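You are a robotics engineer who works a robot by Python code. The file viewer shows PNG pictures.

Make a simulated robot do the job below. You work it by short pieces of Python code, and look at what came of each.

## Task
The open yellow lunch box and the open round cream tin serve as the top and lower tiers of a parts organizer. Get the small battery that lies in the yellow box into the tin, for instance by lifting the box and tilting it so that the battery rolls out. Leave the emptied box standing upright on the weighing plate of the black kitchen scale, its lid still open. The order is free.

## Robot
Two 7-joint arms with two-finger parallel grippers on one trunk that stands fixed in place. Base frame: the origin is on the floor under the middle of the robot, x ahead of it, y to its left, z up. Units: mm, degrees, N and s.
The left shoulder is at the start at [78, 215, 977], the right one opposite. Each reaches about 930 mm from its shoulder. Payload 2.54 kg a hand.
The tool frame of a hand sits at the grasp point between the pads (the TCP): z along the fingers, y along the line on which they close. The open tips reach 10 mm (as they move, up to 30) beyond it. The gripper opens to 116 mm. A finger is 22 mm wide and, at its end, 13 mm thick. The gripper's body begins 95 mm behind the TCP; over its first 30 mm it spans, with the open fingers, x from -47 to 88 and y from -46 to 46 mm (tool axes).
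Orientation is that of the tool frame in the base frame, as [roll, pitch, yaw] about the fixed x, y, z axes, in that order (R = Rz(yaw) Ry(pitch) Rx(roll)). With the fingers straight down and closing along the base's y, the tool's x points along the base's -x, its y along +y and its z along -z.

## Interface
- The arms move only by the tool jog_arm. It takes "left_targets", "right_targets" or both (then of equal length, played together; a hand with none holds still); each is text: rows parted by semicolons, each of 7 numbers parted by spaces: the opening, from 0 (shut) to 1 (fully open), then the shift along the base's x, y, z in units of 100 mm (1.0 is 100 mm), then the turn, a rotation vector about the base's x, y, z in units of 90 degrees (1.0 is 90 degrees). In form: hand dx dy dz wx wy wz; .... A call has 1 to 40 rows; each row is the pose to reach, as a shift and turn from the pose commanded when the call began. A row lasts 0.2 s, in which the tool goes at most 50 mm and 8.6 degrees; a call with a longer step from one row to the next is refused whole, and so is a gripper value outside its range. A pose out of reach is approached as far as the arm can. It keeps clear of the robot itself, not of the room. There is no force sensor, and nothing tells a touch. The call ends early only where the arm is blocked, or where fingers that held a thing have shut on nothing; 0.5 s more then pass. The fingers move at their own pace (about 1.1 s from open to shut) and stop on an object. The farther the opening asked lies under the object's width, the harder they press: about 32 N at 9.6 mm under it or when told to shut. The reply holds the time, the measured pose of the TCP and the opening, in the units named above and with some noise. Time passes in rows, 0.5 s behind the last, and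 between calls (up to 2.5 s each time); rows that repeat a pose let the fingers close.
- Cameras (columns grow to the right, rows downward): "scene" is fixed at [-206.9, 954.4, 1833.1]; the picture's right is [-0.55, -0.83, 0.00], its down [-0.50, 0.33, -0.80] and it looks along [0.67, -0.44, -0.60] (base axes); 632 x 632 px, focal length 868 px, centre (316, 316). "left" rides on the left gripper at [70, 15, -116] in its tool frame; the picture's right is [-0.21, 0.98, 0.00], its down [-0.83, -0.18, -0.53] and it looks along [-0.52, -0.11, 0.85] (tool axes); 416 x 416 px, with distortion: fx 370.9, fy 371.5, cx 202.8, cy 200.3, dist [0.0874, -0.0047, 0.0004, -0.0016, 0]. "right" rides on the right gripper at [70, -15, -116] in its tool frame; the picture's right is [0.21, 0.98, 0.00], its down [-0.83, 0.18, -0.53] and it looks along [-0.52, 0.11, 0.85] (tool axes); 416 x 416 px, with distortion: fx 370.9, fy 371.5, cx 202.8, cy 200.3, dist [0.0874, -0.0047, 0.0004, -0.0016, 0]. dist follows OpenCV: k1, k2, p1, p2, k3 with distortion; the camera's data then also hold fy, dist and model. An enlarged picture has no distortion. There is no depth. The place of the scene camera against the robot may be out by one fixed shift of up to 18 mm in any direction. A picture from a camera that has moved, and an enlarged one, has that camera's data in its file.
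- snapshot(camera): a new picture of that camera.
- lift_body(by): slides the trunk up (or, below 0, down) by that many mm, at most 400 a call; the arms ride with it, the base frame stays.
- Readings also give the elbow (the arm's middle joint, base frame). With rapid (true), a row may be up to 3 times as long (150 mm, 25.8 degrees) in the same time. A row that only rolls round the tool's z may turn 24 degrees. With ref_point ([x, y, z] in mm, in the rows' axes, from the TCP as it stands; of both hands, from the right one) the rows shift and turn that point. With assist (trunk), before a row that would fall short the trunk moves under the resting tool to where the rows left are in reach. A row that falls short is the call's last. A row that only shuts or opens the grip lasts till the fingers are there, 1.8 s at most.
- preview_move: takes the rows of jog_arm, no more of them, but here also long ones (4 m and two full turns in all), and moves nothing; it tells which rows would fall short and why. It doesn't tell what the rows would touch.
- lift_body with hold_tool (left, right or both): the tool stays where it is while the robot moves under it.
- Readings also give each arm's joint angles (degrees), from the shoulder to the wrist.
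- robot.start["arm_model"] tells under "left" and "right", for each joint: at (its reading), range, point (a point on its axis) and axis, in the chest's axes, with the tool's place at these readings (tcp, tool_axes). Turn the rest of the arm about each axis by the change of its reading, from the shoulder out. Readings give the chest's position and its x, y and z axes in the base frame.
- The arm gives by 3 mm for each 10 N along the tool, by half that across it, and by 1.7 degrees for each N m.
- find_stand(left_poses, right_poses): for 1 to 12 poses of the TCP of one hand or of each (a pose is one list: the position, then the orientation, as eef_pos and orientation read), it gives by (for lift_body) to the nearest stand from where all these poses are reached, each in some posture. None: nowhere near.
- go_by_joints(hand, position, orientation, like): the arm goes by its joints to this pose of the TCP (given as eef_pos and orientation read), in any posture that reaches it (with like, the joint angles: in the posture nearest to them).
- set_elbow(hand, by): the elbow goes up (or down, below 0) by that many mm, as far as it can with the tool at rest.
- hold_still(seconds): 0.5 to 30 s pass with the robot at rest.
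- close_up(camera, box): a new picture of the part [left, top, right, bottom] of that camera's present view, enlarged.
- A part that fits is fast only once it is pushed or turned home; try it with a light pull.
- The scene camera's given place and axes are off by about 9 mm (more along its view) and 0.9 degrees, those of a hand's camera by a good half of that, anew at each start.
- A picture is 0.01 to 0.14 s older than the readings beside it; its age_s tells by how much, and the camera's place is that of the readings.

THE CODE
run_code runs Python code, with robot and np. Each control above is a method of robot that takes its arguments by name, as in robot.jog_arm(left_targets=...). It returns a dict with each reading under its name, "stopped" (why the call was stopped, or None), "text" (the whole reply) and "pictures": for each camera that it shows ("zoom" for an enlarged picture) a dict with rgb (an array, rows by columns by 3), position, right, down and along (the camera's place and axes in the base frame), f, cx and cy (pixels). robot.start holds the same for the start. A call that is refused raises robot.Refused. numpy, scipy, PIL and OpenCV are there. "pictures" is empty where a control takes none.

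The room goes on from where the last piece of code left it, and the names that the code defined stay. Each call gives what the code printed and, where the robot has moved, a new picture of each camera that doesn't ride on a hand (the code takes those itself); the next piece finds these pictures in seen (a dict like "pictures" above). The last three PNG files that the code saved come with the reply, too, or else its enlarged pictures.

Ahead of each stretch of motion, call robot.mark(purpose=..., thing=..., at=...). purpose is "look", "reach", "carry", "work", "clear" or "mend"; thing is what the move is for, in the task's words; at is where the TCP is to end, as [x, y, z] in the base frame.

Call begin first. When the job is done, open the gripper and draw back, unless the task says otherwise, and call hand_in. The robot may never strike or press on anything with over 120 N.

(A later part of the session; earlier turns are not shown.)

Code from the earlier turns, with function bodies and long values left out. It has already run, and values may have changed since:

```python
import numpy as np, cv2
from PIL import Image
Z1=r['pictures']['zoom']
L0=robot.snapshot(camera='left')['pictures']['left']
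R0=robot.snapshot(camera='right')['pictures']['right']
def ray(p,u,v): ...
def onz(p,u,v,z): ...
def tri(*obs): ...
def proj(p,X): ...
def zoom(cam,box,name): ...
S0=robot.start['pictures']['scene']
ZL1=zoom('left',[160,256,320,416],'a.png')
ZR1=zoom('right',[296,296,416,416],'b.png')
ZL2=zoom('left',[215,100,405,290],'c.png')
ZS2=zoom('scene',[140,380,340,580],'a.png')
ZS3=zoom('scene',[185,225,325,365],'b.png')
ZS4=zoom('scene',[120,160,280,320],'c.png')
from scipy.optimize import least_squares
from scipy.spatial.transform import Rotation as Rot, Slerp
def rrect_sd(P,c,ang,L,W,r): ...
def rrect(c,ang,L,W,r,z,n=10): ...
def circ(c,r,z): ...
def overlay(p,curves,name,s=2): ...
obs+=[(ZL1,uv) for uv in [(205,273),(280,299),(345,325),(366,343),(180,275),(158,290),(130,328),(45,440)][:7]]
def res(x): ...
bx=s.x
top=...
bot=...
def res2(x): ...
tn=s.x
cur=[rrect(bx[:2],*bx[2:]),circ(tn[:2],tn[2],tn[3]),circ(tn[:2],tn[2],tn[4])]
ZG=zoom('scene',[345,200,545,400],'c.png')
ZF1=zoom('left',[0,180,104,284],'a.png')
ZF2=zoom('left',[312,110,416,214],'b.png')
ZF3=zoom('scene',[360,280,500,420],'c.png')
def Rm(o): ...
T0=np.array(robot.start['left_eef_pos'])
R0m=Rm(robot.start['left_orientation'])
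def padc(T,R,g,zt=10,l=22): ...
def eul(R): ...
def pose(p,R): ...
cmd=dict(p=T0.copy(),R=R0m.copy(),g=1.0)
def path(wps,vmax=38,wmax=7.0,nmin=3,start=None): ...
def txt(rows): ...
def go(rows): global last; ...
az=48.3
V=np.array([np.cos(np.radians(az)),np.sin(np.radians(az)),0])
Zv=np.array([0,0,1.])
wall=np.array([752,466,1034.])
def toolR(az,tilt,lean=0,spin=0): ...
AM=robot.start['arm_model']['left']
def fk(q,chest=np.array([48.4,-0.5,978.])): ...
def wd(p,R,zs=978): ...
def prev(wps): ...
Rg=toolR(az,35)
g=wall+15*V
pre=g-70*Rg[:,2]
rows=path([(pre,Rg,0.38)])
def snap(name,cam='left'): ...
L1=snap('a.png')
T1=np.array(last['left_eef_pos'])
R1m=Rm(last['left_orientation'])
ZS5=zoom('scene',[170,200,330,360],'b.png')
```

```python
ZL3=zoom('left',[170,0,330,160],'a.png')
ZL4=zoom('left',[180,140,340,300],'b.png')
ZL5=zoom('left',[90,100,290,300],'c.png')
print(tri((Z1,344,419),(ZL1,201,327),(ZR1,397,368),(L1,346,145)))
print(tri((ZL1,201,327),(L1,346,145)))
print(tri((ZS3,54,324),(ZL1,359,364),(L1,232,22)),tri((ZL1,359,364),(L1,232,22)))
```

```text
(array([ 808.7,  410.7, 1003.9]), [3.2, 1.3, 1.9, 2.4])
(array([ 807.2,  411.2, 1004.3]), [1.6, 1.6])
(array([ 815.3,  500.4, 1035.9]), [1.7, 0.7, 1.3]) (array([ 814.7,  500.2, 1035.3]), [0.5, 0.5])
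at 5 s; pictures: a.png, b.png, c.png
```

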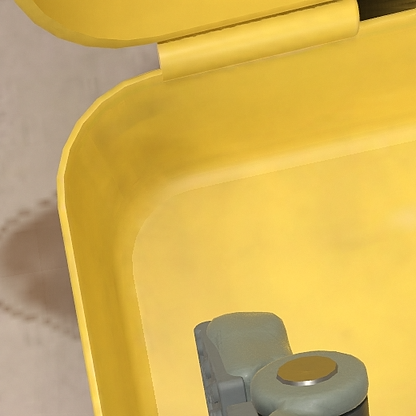

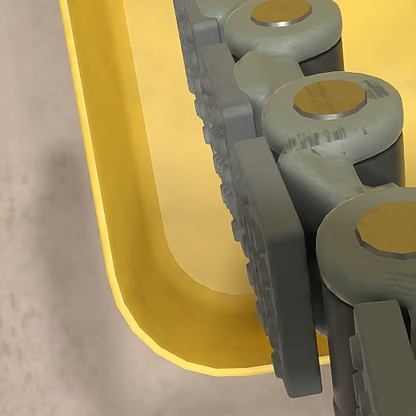

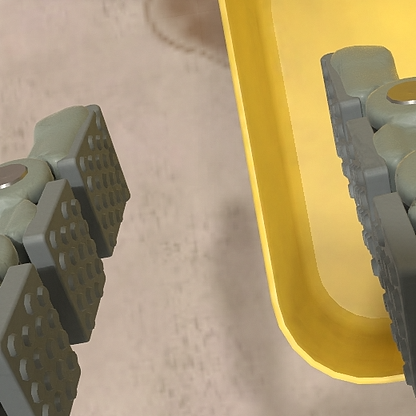

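```python
def corr(p,c):
    M=np.stack([p['right'],p['down'],p['along']],1);M2=M@Rot.from_rotvec(c[3:],degrees=True).as_matrix()
    q=dict(p);q['position']=p['position']+M@c[:3];q['right'],q['down'],q['along']=M2.T;return q
for p in (S0,Z1,ZS2,ZS3,ZS4,ZS5,ZF3,ZG): p['cam']=0
for p in (L0,ZL1,ZL2,ZF1,ZF2,L1,ZL3,ZL4,ZL5): p['cam']=1
for p in (R0,ZR1): p['cam']=2
PTS={'b+':[(Z1,344,419),(ZL1,201,327),(ZR1,397,368),(L1,346,145)],
 'hinge':[(ZS3,54,324),(ZL1,359,364),(ZL3,159,62)],
 'spoon':[(S0,372,287),(L0,101,356),(R0,231,325)],
 'd1':[(ZS2,493,260),(ZL2,114,207)],'d2':[(ZS2,544,266),(ZL2,84,189)],'d3':[(ZS2,516,368),(ZL2,144,114)],'d4':[(ZS2,462,361),(ZL2,175,133)],
 'T':[(ZS2,529,219),(ZL2,77,230)],'H':[(ZS2,112,289),(ZL2,355,266)],'r':[(ZS2,137,226),(ZL2,315,304)],
 'l1':[(ZS3,573,267),(ZL1,39,321),(ZR1,229,299)],'l2':[(ZS3,566,296),(ZL1,53,304),(ZR1,280,280)]}
rim=obs+[(ZL3,uv) for uv in [(62,190),(75,290),(95,400),(68,150),(100,100),(140,78)]]+[(ZL4,uv) for uv in [(80,110),(100,220),(120,305),(165,355),(215,372),(260,370)]]
pads=[(ZF1,0,1,-1,0,156,42),(ZF1,0,-1,-1,0,249,220),(ZF1,0,1,-1,1,47.5,179),(ZF1,0,-1,-1,1,164,370),
      (ZF2,0,1,1,0,166.5,62.5),(ZF2,0,-1,1,0,170,280),(ZF2,0,1,1,1,284,165),(ZF2,0,-1,1,1,278,403),
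      (ZL5,1,1,-1,0,99,106),(ZL5,1,-1,-1,0,130,195),(ZL5,1,1,-1,1,76,162),(ZL5,1,-1,-1,1,110,257),(ZL5,1,1,1,0,321,57),
      (ZF3,0,-1,-1,0,478.7,255.3),(ZF3,0,1,-1,0,540,301.3),(ZF3,0,-1,-1,1,490,183.3),(ZF3,0,1,-1,1,550.7,230),(ZS5,1,1,1,0,260,305)]
HP=[(T0,R0m,116.3),(T1,R1m,44.7)]
names=list(PTS)
def unpack(x): return x[:18].reshape(3,6),x[18:25],x[25:30],x[30:35],x[35:].reshape(-1,3)
def rerr(p,u,v,X):
    o,d=ray(p,u,v);e=np.cross(d,X-o);return e/(0.25+np.linalg.norm(X-o)*0.0008)
def resb(x):
    C,b,t,pd,X=unpack(x);r=[];cache={}
    def cp(p):
        if id(p) not in cache: cache[id(p)]=corr(p,C[p['cam']])
        return cache[id(p)]
    r+=list(C[0]/[8,8,10,.5,.5,.5])+list(C[1]/[2.5,2.5,3,.3,.3,.3])+list(C[2]/[2.5,2.5,3,.3,.3,.3])
    for n,Xi in zip(names,X):
        for p,u,v in PTS[n]: r+=list(rerr(cp(p),u,v,Xi))
    r+=[rrect_sd(onz(cp(p),*uv,b[6]),b[:2],*b[2:6])/0.9 for p,uv in rim]
    r+=[(np.linalg.norm(onz(cp(p),*uv,t[3])[:2]-t[:2])-t[2])/1.3 for p,uv in top]+[(np.linalg.norm(onz(cp(p),*uv,t[4])[:2]-t[:2])-t[2])/2 for p,uv in bot]
    for p,k,sx,sy,bs,u,v in pads:
        T,R,gp=HP[k];r+=list(rerr(cp(p),u,v,T+R@np.array([sx*pd[0],sy*(gp/2+pd[1]),pd[3+k]-bs*pd[2]])))
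    r+=[(pd[0]-11)/.5,(pd[1]-0.3)/.7,(pd[3]-10)/.7]
    return np.array(r)
x0=np.r_[np.zeros(18),bx,tn,11,0,23,10,28,np.concatenate([tri(*PTS[n])[0] for n in names])]
s=least_squares(resb,x0,loss='soft_l1');C,b,t,pd,X=unpack(s.x)
print(C.round(2),'\nbox',b.round(1),np.degrees(b[2]),'\ntin',t.round(1),'\npad',pd.round(1),np.sqrt(np.mean(s.fun**2)),np.abs(s.fun).max())
for n,Xi in zip(names,X): print(n,Xi.round(1))
cc=lambda p:corr(p,C[p['cam']])
az=np.degrees(b[2])+90
U=np.array([np.cos(b[2]),np.sin(b[2]),0]);V=np.cross(Zv,U);bc=np.r_[b[:2],0]
for p,uv in [(ZL3,(133,260)),(ZL3,(150,380)),(ZL4,(160,220)),(ZL3,(250,175)),(ZL3,(380,147)),(ZL4,(235,294))]:
    P=onz(cc(p),*uv,X[0][2]-7)-bc;print('floor edge',(P@U).round(1),(P@V).round(1))
print('wall',bc-U*b[3]/2, 'cam u',(cc(L1)['position']-bc)@U)
np.set_printoptions(suppress=True)
cur=[rrect(b[:2],*b[2:]),circ(t[:2],t[2],t[3]),circ(t[:2],t[2],t[4]),rrect(b[:2],b[2],b[3]+2,b[4]+2,b[5],t[3]+8)]
overlay(cc(ZS3),cur,'a.png',1.5);overlay(cc(ZL1),cur,'b.png');overlay(cc(ZR1),cur,'c.png')
```

```text
[[14.92 -9.96 -4.8  -0.77 -0.57  0.39]
 [ 1.61  0.64  1.33  0.42  0.    0.3 ]
 [-0.04  0.17  1.3   0.12 -0.07  0.  ]] 
box [ 8.3000e+02  3.9500e+02 -7.0000e-01  2.1030e+02  1.3670e+02  2.1700e+01
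  1.0261e+03] -42.151148504997735 
tin [837.4 402.2  97.5 983.4 898.8] 
pad [11.   1.1 23.2  9.9 31.5] 0.6819762121600086 4.211736855937222
b+ [810.3 411.1 997.6]
hinge [ 817.8  500.6 1028.5]
spoon [823.1 148.8 899.6]
d1 [520.6 506.4 918.5]
d2 [502.9 489.8 919.8]
d3 [460.2 532.1 919.7]
d4 [477.3 549.  918.6]
T [530.3 480.8 921.8]
H [602.3 657.  917.6]
r [629.  630.8 918. ]
l1 [ 771.8  314.5 1003.8]
l2 [ 755.   327.8 1004.9]
floor edge -93.2 42.5
floor edge -94.3 12.5
floor edge -94.2 -36.6
floor edge -61.7 57.1
floor edge -30.6 57.0
floor edge -79.9 -56.8
wall [752.02710567 465.56808942   0.        ] cam u -88.06375585999584
at 5 s; pictures: a.png, b.png, c.png
```

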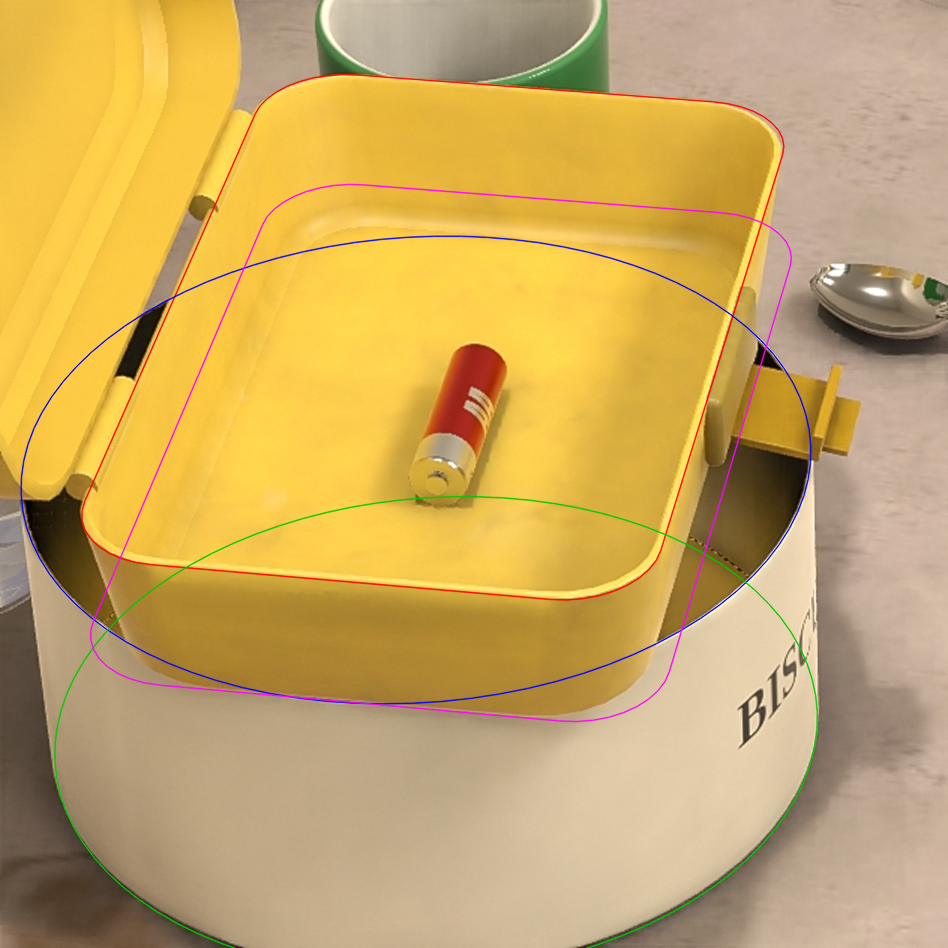

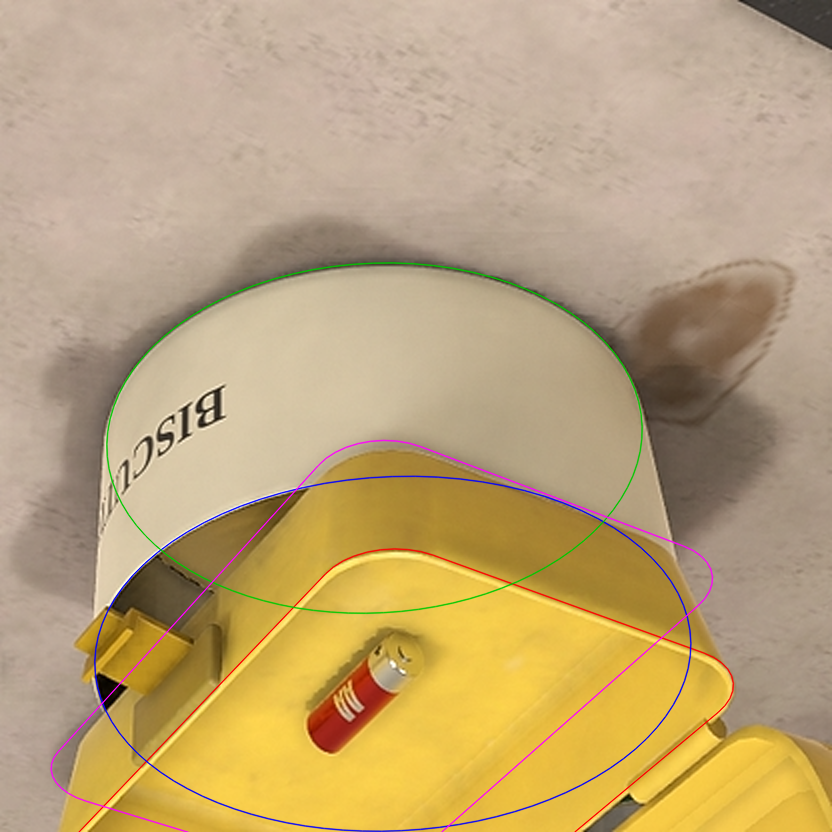

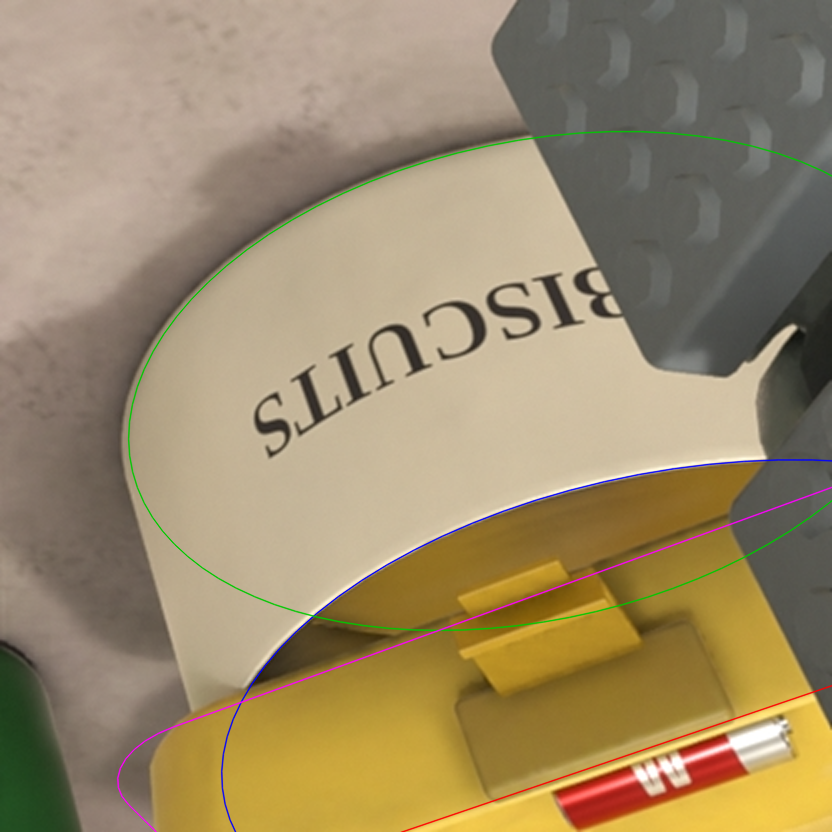

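```python
ZS6=zoom('scene',[185,285,240,340],'a.png');ZS6['cam']=0
ZS7=zoom('scene',[250,285,305,340],'b.png');ZS7['cam']=0
def sil(p,u,v,dr=0.08):
    zs=np.arange(984,1027,.5);sd=np.array([rrect_sd(onz(cc(p),u,v,z),b[:2],*b[2:6]) for z in zs])
    i=np.argmin(sd+dr*(b[6]-zs));return zs[i],round(sd[i],1)
for p,uv in [(ZS3,(57,355)),(ZS3,(68,388)),(ZS3,(79,420)),(ZS3,(88,438)),(ZL1,(364,333)),(ZL1,(350,306)),(ZL1,(336,278)),(ZS3,(520,118)),(ZS3,(512,160)),(ZR1,(76,385)),(ZR1,(77,412))]:
    print(uv,sil(p,*uv))
```

```text
(57, 355) (np.float64(1023.0), np.float64(-0.5))
(68, 388) (np.float64(1008.0), np.float64(-2.9))
(79, 420) (np.float64(993.0), np.float64(-5.5))
(88, 438) (np.float64(984.5), np.float64(-7.9))
(364, 333) (np.float64(1023.0), np.float64(-0.2))
(350, 306) (np.float64(1004.5), np.float64(-4.6))
(336, 278) (np.float64(984.5), np.float64(-9.1))
(520, 118) (np.float64(1017.5), np.float64(-1.1))
(512, 160) (np.float64(998.0), np.float64(-4.6))
(76, 385) (np.float64(989.0), np.float64(-7.0))
(77, 412) (np.float64(1000.5), np.float64(-4.5))
at 5 s; pictures: a.png, b.png
```

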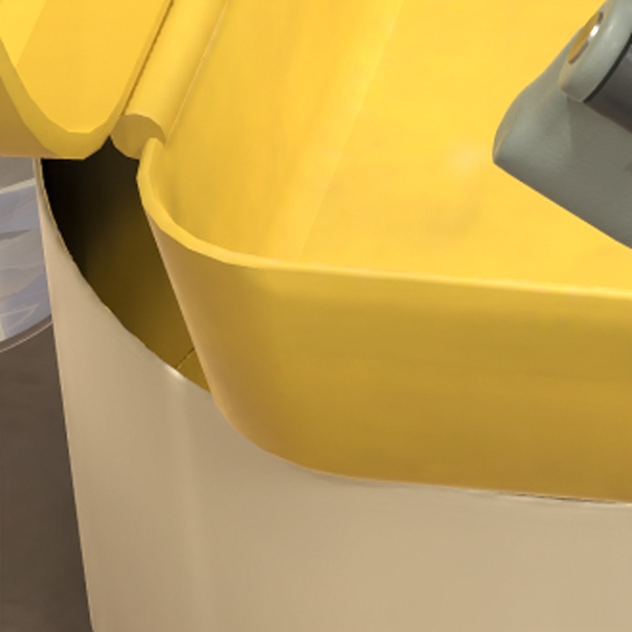

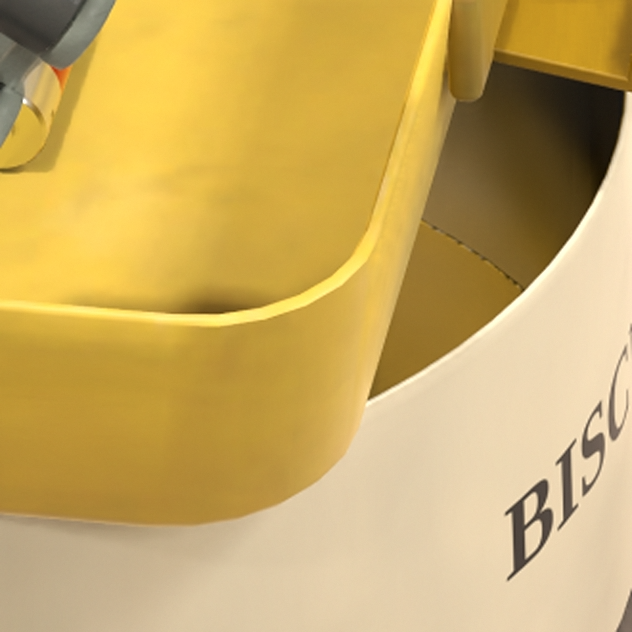

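```python
Rg=toolR(az,35,-8)
g=bc-105.4*U+14*V+1028.5*Zv
rows=path([(g,Rg,0.22)],vmax=25,wmax=4);print(len(rows))
print(robot.preview_move(left_targets=txt(rows))['text'])
robot.mark(purpose='reach',thing='yellow lunch box',at=[float(a) for a in g])
go(rows)
def hand(): return np.array(last['left_eef_pos']),Rm(last['left_orientation'])
L2=snap('a.png');L2['cam']=1;T2,R2m=hand()
overlay(cc(L2),cur[:1]+padc(T2,R2m,last['left_finger_gap']+2,30,23),'a.png')
ZS8=zoom('scene',[185,240,305,360],'b.png');ZS8['cam']=0
overlay(cc(ZS8),cur[:1]+padc(T2,R2m,last['left_finger_gap']+2,30,23),'b.png',1.3)
```

```text
4
every row is in reach
stopped None t 6.0 pos [759.5, 477.1, 1028.4] [170.2, -34.5, 53.6] gap 25.9 q [127.5, -2.7, 126.8, 48.2, 39.4, 58.1, 16.4] elbow [363.0, 216.4, 1178.0] chest [48.4, -0.6, 977.9]
cmd [ 761.2  476.1 1028.5] [170.3 -34.6  53.4]
at 6 s; pictures: scene, a.png, b.png
```

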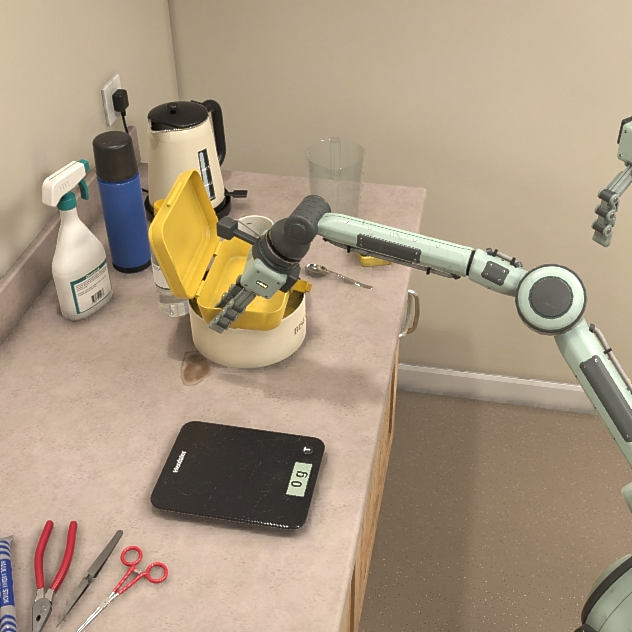

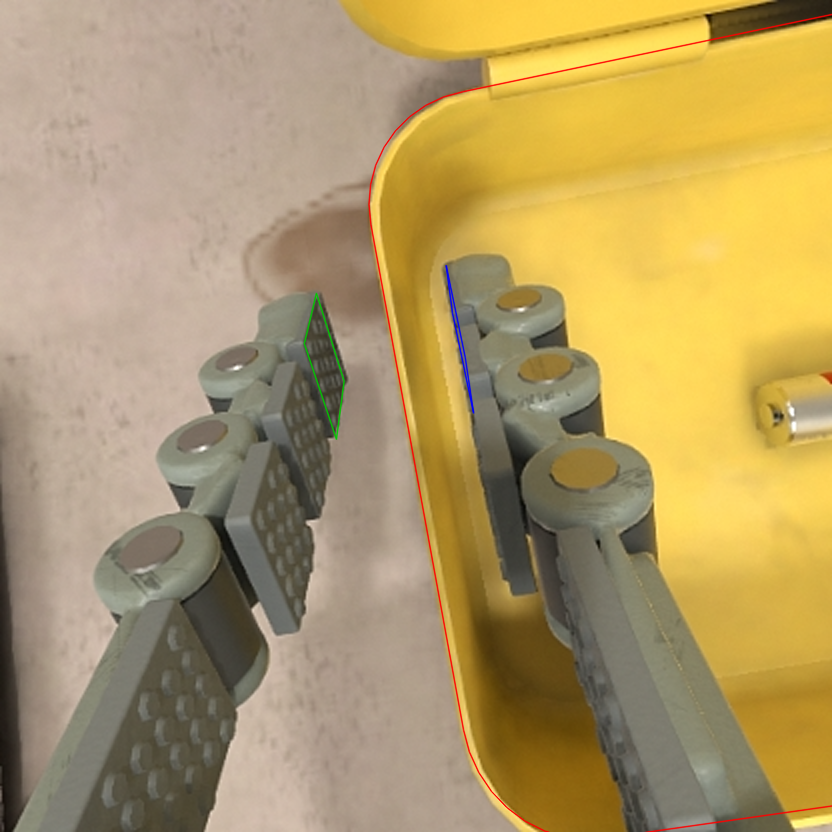

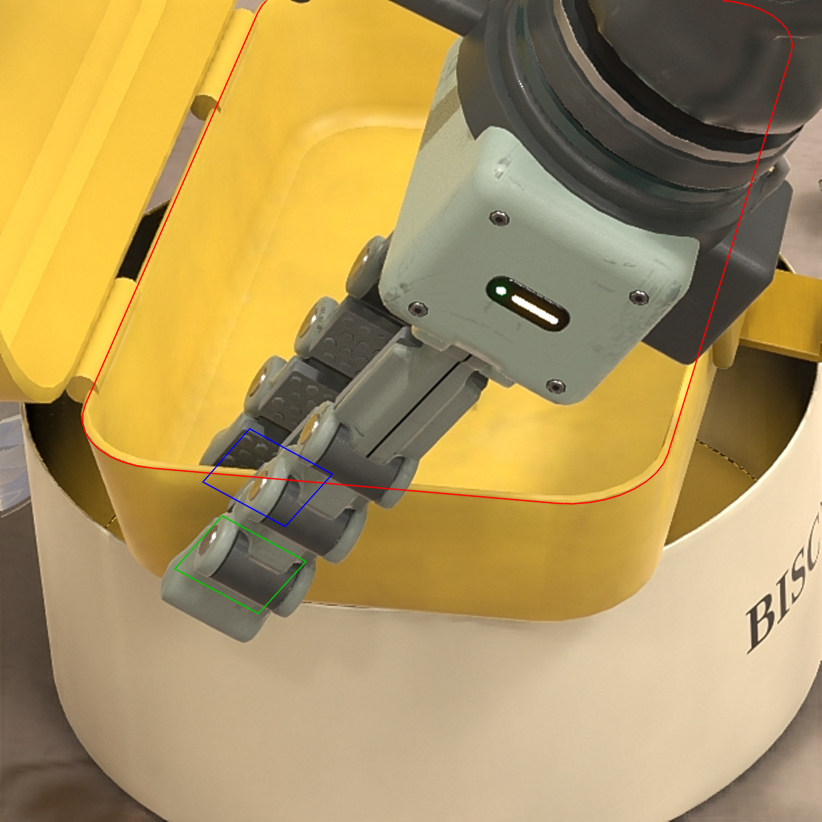

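```python
robot.mark(purpose='reach',thing='yellow lunch box',at=[float(a) for a in g])
d=1.5*U
go(np.array([np.r_[0.1,d,0,0,0],np.r_[0,d,0,0,0]]))
L3=snap('a.png');L3['cam']=1;T3,R3m=hand()
overlay(cc(L3),cur[:1]+padc(T3,R3m,last['left_finger_gap']+2,29,23),'a.png')
ZS9=zoom('scene',[185,240,305,360],'b.png');ZS9['cam']=0
overlay(cc(ZS9),cur[:1],'b.png',1.3)
```

```text
stopped None t 6.9 pos [762.2, 476.5, 1028.4] [170.2, -34.7, 53.7] gap 2.8 q [127.2, -2.6, 126.7, 47.7, 39.4, 58.3, 16.7] elbow [366.6, 214.8, 1180.7] chest [48.4, -0.5, 977.9]
cmd [ 762.3  475.1 1028.5] [170.3 -34.6  53.4]
at 7 s; pictures: scene, a.png, b.png
```

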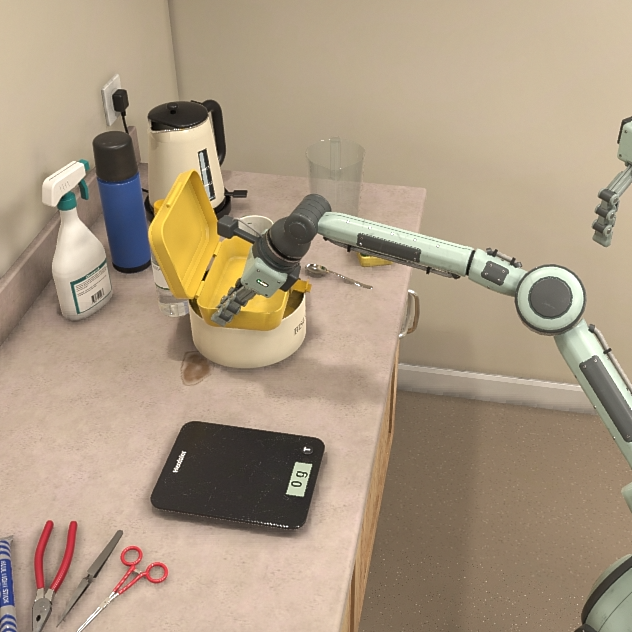

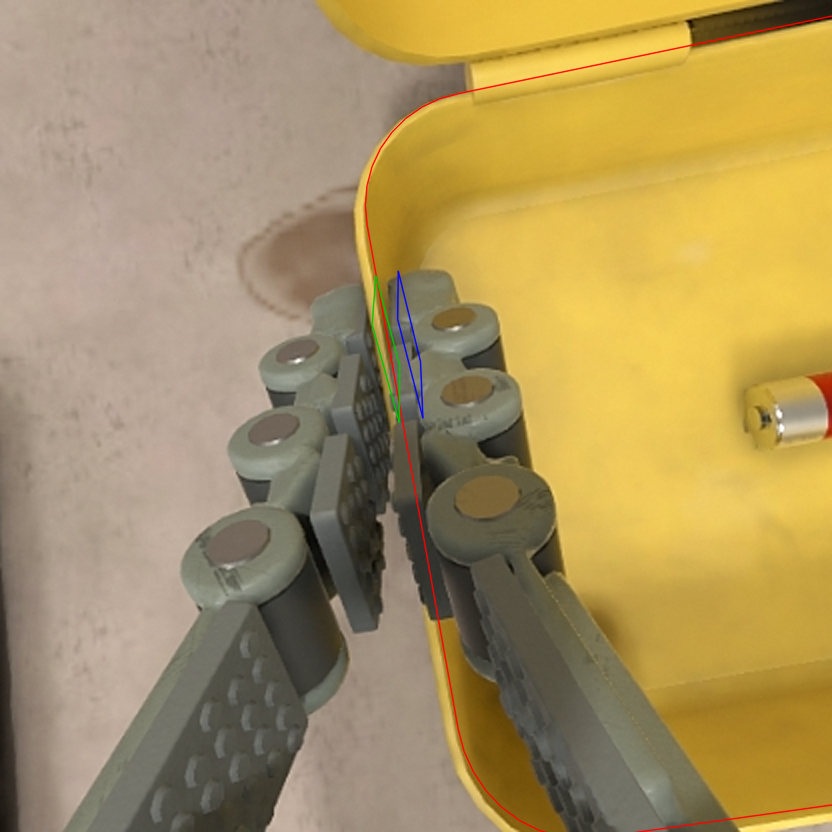

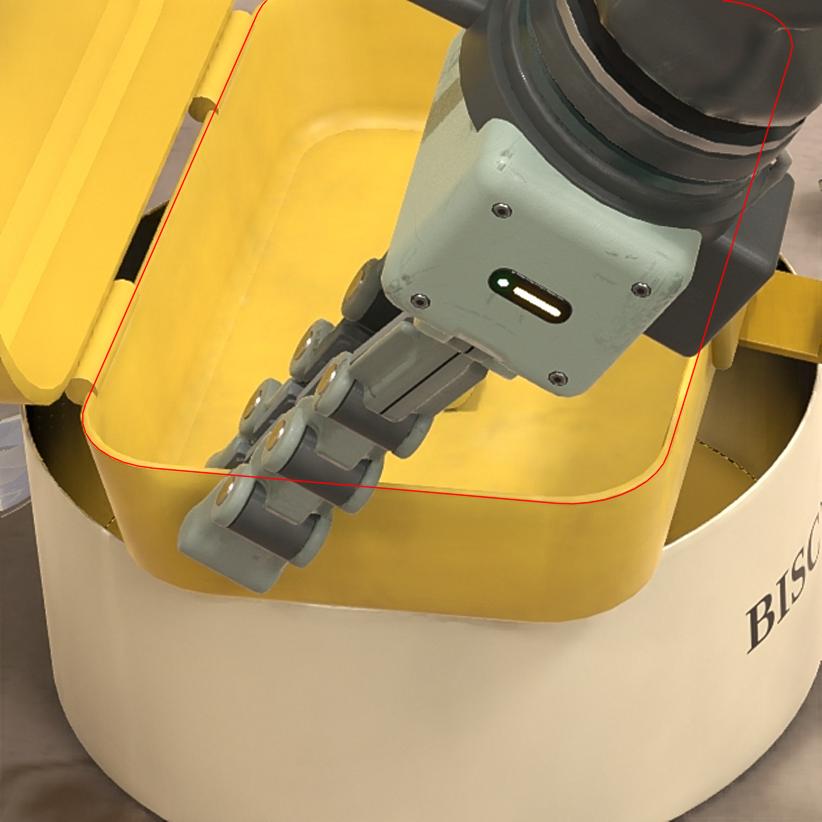

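```python
sc=np.array([onz(cc(ZS2),*uv,918.5) for uv in [(145,124),(592,182),(515,472),(22,398)]]);print(sc.round(0),sc.mean(0))
tgt=cmd['p']+35*Zv-4*V
rows=path([(tgt,Rg,0)],vmax=10);print(len(rows))
print(robot.preview_move(left_targets=txt(rows))['text'])
robot.mark(purpose='carry',thing='yellow lunch box',at=[float(a) for a in tgt])
go(rows)
def moved(curve,Ta,Ra,Tb,Rb): return (curve-Ta)@Ra@Rb.T+Tb
L4=snap('a.png');L4['cam']=1;T4,R4m=hand()
m=moved(cur[0],T3,R3m,T4,R4m)
overlay(cc(L4),[m],'a.png')
ZS10=zoom('scene',[135,150,345,360],'b.png');ZS10['cam']=0
overlay(cc(ZS10),[m,cur[1]],'b.png',1.5)
```

```text
[[686. 598. 918.]
 [535. 442. 918.]
 [414. 562. 919.]
 [566. 717. 918.]] [550.41437842 579.84933557 918.5       ]
5
every row is in reach
stopped None t 8.3 pos [758.9, 473.9, 1064.1] [170.2, -34.4, 53.7] gap 2.8 q [128.1, -1.4, 125.1, 42.3, 38.8, 63.6, 18.4] elbow [362.3, 222.1, 1185.0] chest [48.6, -0.4, 977.8]
cmd [ 759.6  472.2 1063.5] [170.3 -34.6  53.4]
at 8 s; pictures: scene, a.png, b.png
```

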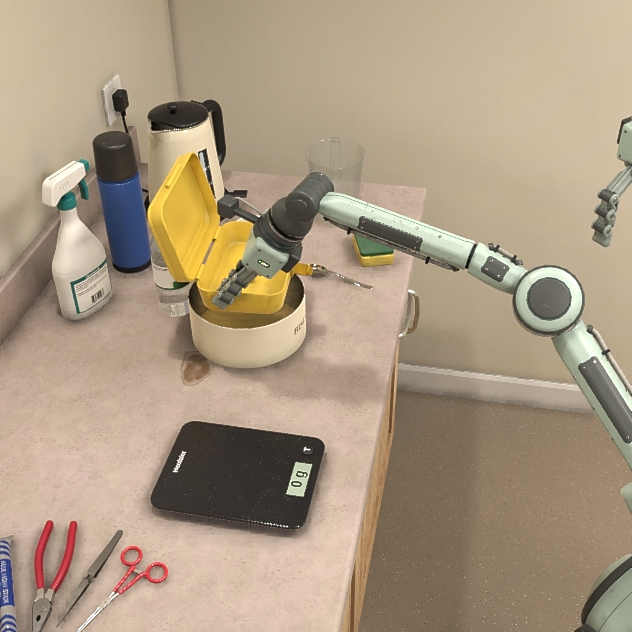

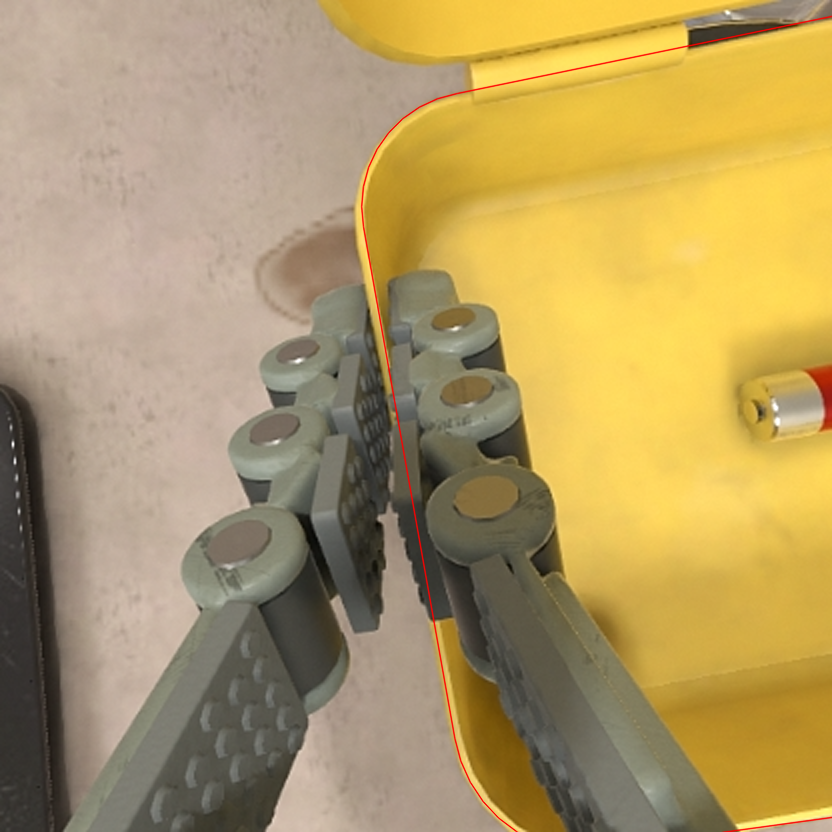

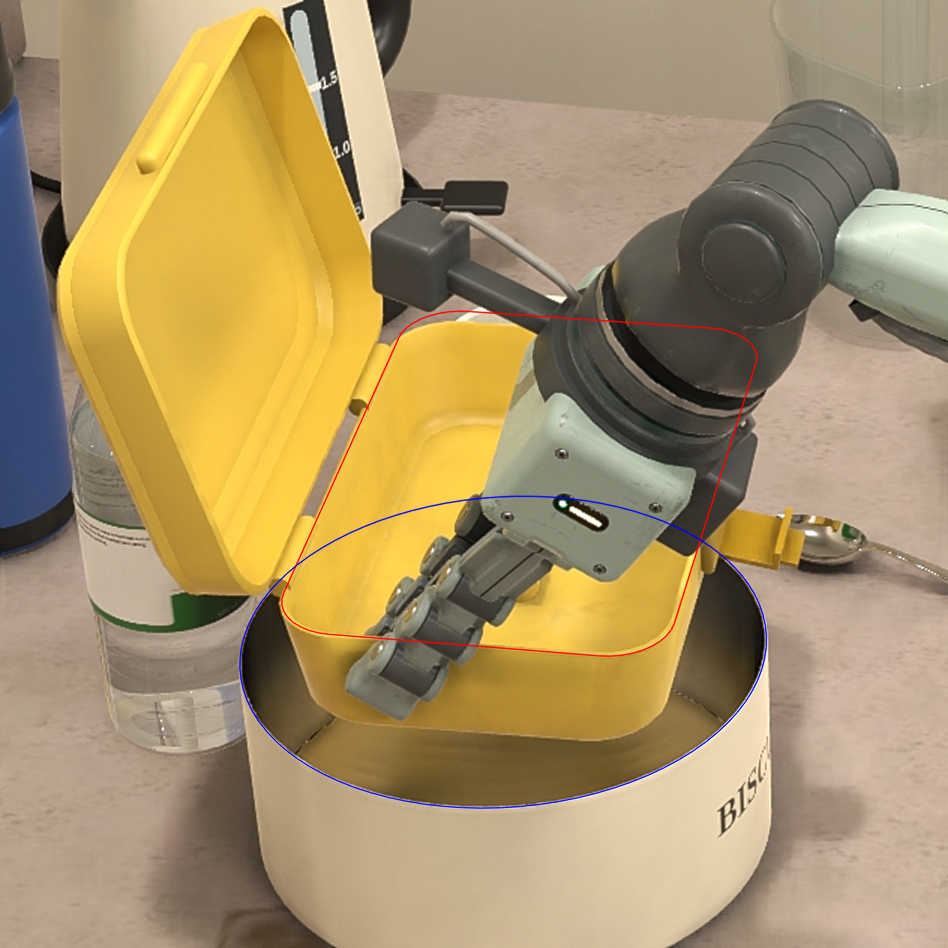

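```python
azs=45.7
Vs=np.array([np.cos(np.radians(azs)),np.sin(np.radians(azs)),0]);Us=np.cross(Vs,Zv)
pc=np.r_[sc.mean(0)[:2],0]+10*Vs
Rp=toolR(azs,35.2,-9.2)
pp=pc-104.2*Us+14*Vs+(918.5+44.5)*Zv
p0=cmd['p'].copy();mid=p0+(pp-p0)*0.68;mid[2]=1058
mid2=p0+(pp-p0)*0.96;mid2[2]=1008
rows=path([(mid,Rp,0),(mid2,Rp,0),(pp+12*Zv,Rp,0)],vmax=27);print(len(rows))
tx=robot.preview_move(left_targets=txt(rows))['text'];print(tx)
assert 'every row' in tx
robot.mark(purpose='carry',thing='yellow lunch box',at=[float(a) for a in pp])
go(rows)
L5=snap('a.png');L5['cam']=1;T5,R5m=hand()
m=moved(cur[0],T3,R3m,T5,R5m);scl=rrect(sc.mean(0)[:2],np.radians(azs),217,169.5,16,918.5)
lev=rrect(pc[:2],np.radians(azs-90),*b[3:6],918.5+42.2+12)
overlay(cc(L5),[m,scl,lev],'a.png')
ZS11=zoom('scene',[90,310,340,560],'b.png');ZS11['cam']=0
overlay(cc(ZS11),[m,scl,lev],'b.png',1.5)
```

```text
15
every row is in reach
stopped None t 11.9 pos [492.4, 670.6, 972.5] [169.0, -34.4, 52.0] gap 2.8 q [153.5, 12.0, 120.7, 89.6, 47.6, 39.9, -35.2] elbow [238.4, 303.9, 1276.8] chest [48.6, -0.4, 977.6]
cmd [492.6 669.8 975. ] [168.8 -34.7  52.1]
at 12 s; pictures: scene, a.png, b.png
```

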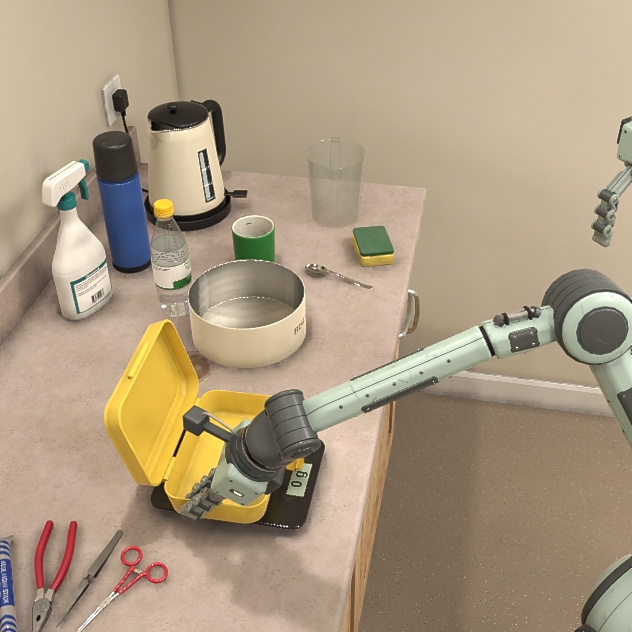

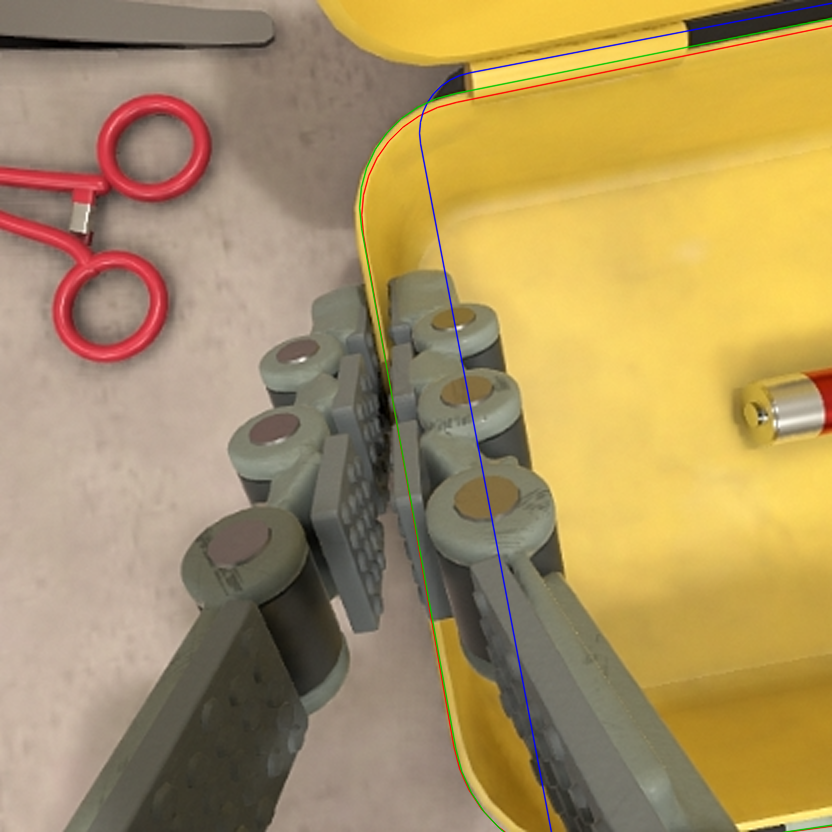

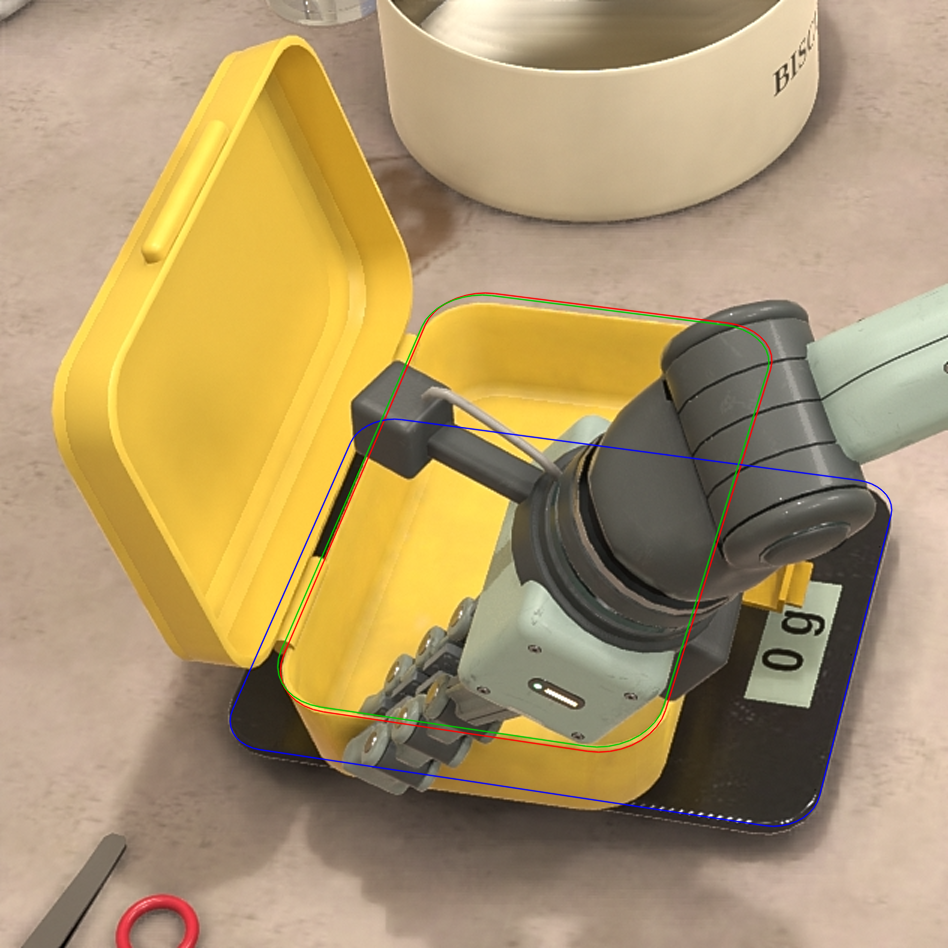

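```python
tgt=cmd['p']-11*Zv
robot.mark(purpose='carry',thing='yellow lunch box',at=[float(a) for a in tgt])
go(path([(tgt,Rp,0)],vmax=5))
L6=snap('a.png');L6['cam']=1;T6,R6m=hand()
lev=rrect(pc[:2],np.radians(azs-90),*b[3:6],918.5+42.2)
overlay(cc(L6),[lev],'a.png')
ZS12=zoom('scene',[150,370,340,560],'b.png');ZS12['cam']=0
```

```text
stopped None t 13.1 pos [493.0, 672.0, 963.5] [168.7, -34.5, 52.3] gap 2.8 q [153.5, 12.9, 121.6, 90.3, 48.3, 38.5, -36.3] elbow [239.4, 311.3, 1277.1] chest [48.6, -0.3, 977.6]
cmd [492.6 669.8 964. ] [168.8 -34.7  52.1]
at 13 s; pictures: scene, a.png, b.png
```

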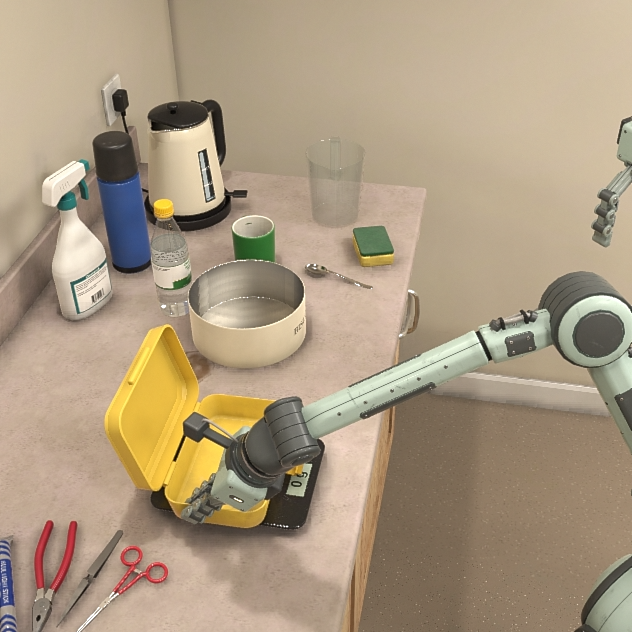

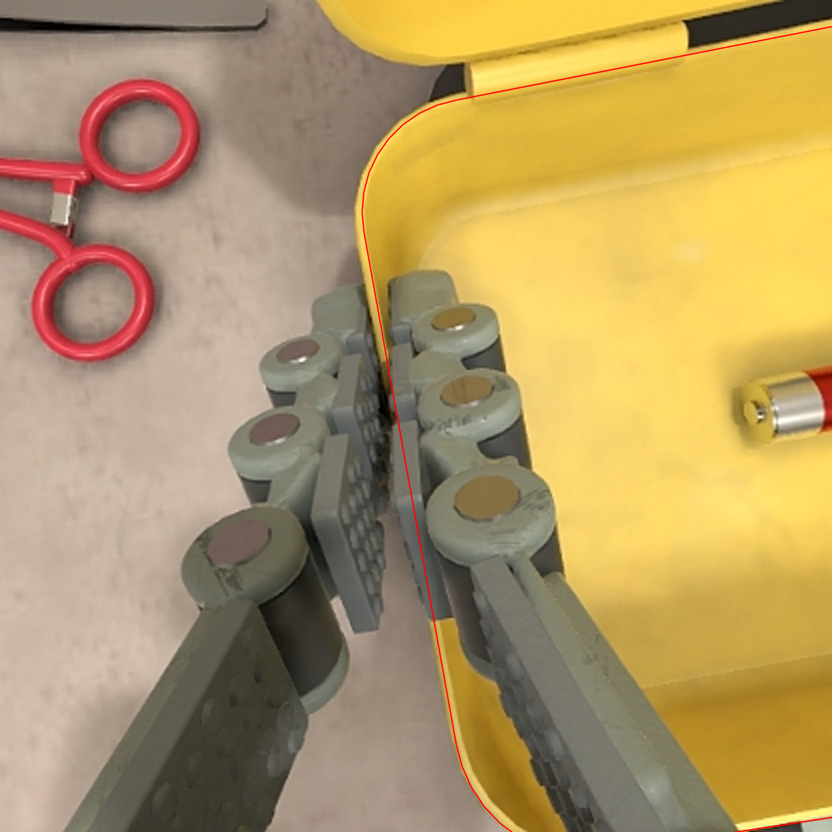

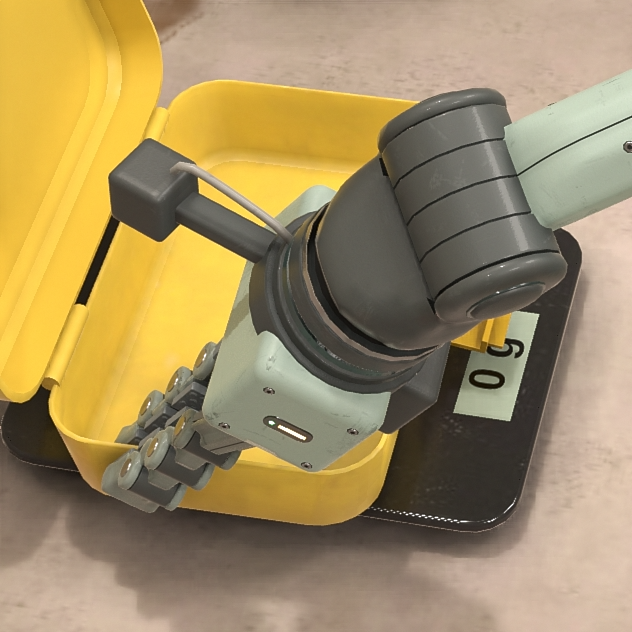

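```python
tgt=cmd['p']-2.5*Zv
robot.mark(purpose='carry',thing='yellow lunch box',at=[float(a) for a in tgt])
go(np.array([[0,0,0,-2.5,0,0,0.]]))
L7=snap('a.png');L7['cam']=1;T7,R7m=hand()
overlay(cc(L7),[lev],'a.png')
ZS13=zoom('scene',[150,370,340,560],'b.png');ZS13['cam']=0
def shift(a,b,box):
    f=lambda p:cv2.cvtColor(np.ascontiguousarray(p['rgb'][box[1]:box[3],box[0]:box[2]]),cv2.COLOR_RGB2HSV)[...,1].astype(np.float32)
    M=np.eye(2,3,dtype=np.float32);return cv2.findTransformECC(f(a),f(b),M,cv2.MOTION_TRANSLATION)[1][:,2].round(2)
print('far',shift(ZS12,ZS13,[170,60,290,115]),'near',shift(ZS12,ZS13,[270,490,400,545]),'tin',)
```

```text
stopped None t 13.8 pos [491.9, 671.4, 960.7] [168.6, -34.6, 52.4] gap 2.8 q [153.7, 13.1, 121.7, 90.6, 48.4, 38.0, -36.6] elbow [236.7, 312.2, 1275.4] chest [48.4, -0.4, 977.6]
cmd [492.6 669.8 961.5] [168.8 -34.7  52.1]
far [1.41 1.37] near [2.23 2.56] tin
at 14 s; pictures: scene, a.png, b.png
```

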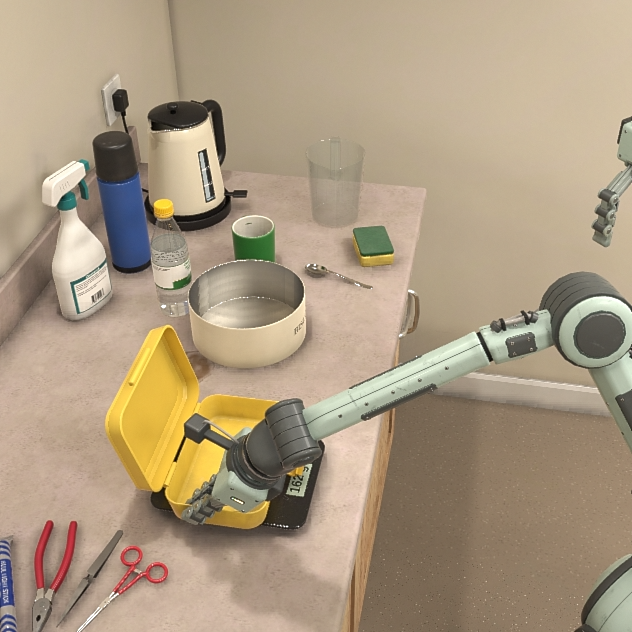

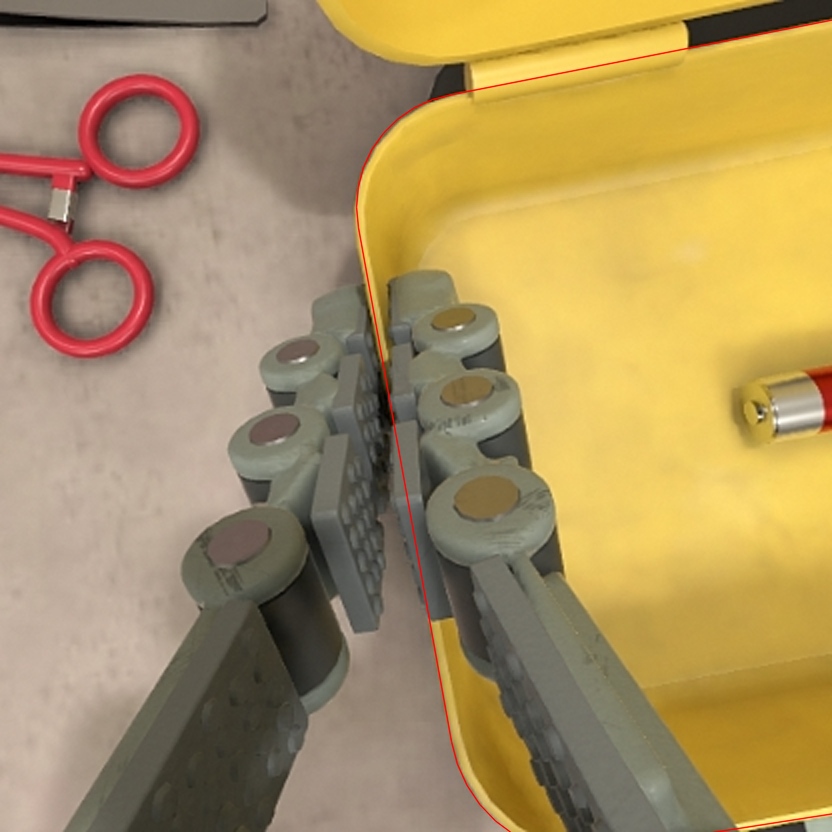

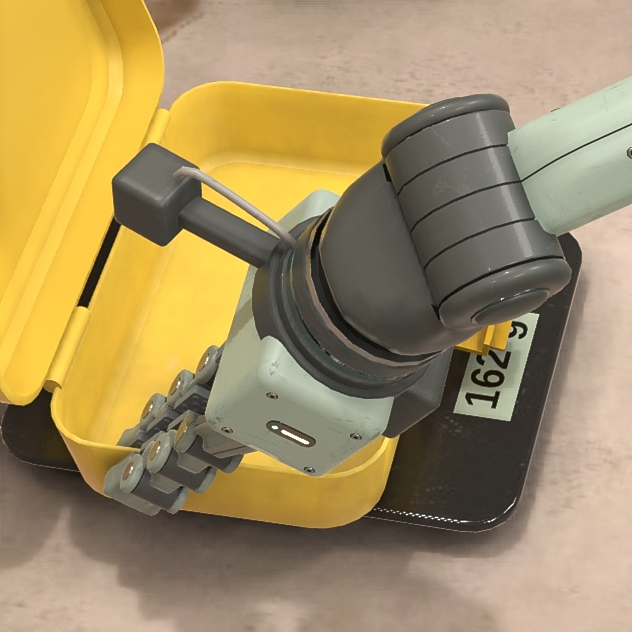

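```python
bp=onz(cc(L7),376,205.5,929);print('plus end',bp)
bat=bp+25*Us
Rb=toolR(azs-90+2,8)
gb=bat-23*Rb[:,2]
w1=cmd['p']-52*Rp[:,2]
preb=gb-52*Rb[:,2]
st=dict(cmd);st['g']=0.22
sl=Slerp([0,1],Rot.from_matrix([Rp,Rb]))
w2=(w1+preb)/2;w2[2]=1020
rows=path([(w1,Rp,0.25),(w2,sl(0.5).as_matrix(),0.3),(preb,Rb,0.34)],vmax=22,start=st);print(len(rows),w1,preb)
tx=robot.preview_move(left_targets=txt(rows))['text'];print(tx)
assert 'every row' in tx
robot.mark(purpose='clear',thing='yellow lunch box',at=[float(a) for a in cmd['p']])
go(np.array([[0.22,0,0,0,0,0,0.]]))
robot.mark(purpose='reach',thing='small battery',at=[float(a) for a in gb])
go(rows)
L8=snap('a.png');L8['cam']=1;T8,R8m=hand()
overlay(cc(L8),[lev]+padc(T8,R8m,last['left_finger_gap']+2,30,23),'a.png')
ZS14=zoom('scene',[150,370,340,560],'b.png');ZS14['cam']=0
```

```text
plus end [539.90299214 602.94932864 929.        ]
21 [ 466.80439907  653.09306809 1003.44493487] [ 550.075054    592.51383939 1003.27010516]
every row is in reach
stopped None t 14.5 pos [492.1, 671.0, 959.8] [168.7, -34.7, 52.2] gap 26.4 q [153.5, 13.0, 121.7, 90.7, 48.4, 37.9, -36.6] elbow [239.0, 310.4, 1274.7] chest [48.4, -0.5, 977.6]
cmd [492.6 669.8 961.5] [168.8 -34.7  52.1]
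stopped None t 19.2 pos [550.2, 593.7, 1003.2] [-180.0, -8.1, -42.1] gap 38.8 q [136.4, 21.0, 126.6, 44.5, 31.6, 93.2, -93.1] elbow [309.6, 356.1, 1201.7] chest [48.4, -0.4, 977.7]
cmd [ 550.1  592.5 1003.3] [-180.    -8.   -42.3]
at 19 s; pictures: scene, a.png, b.png
```

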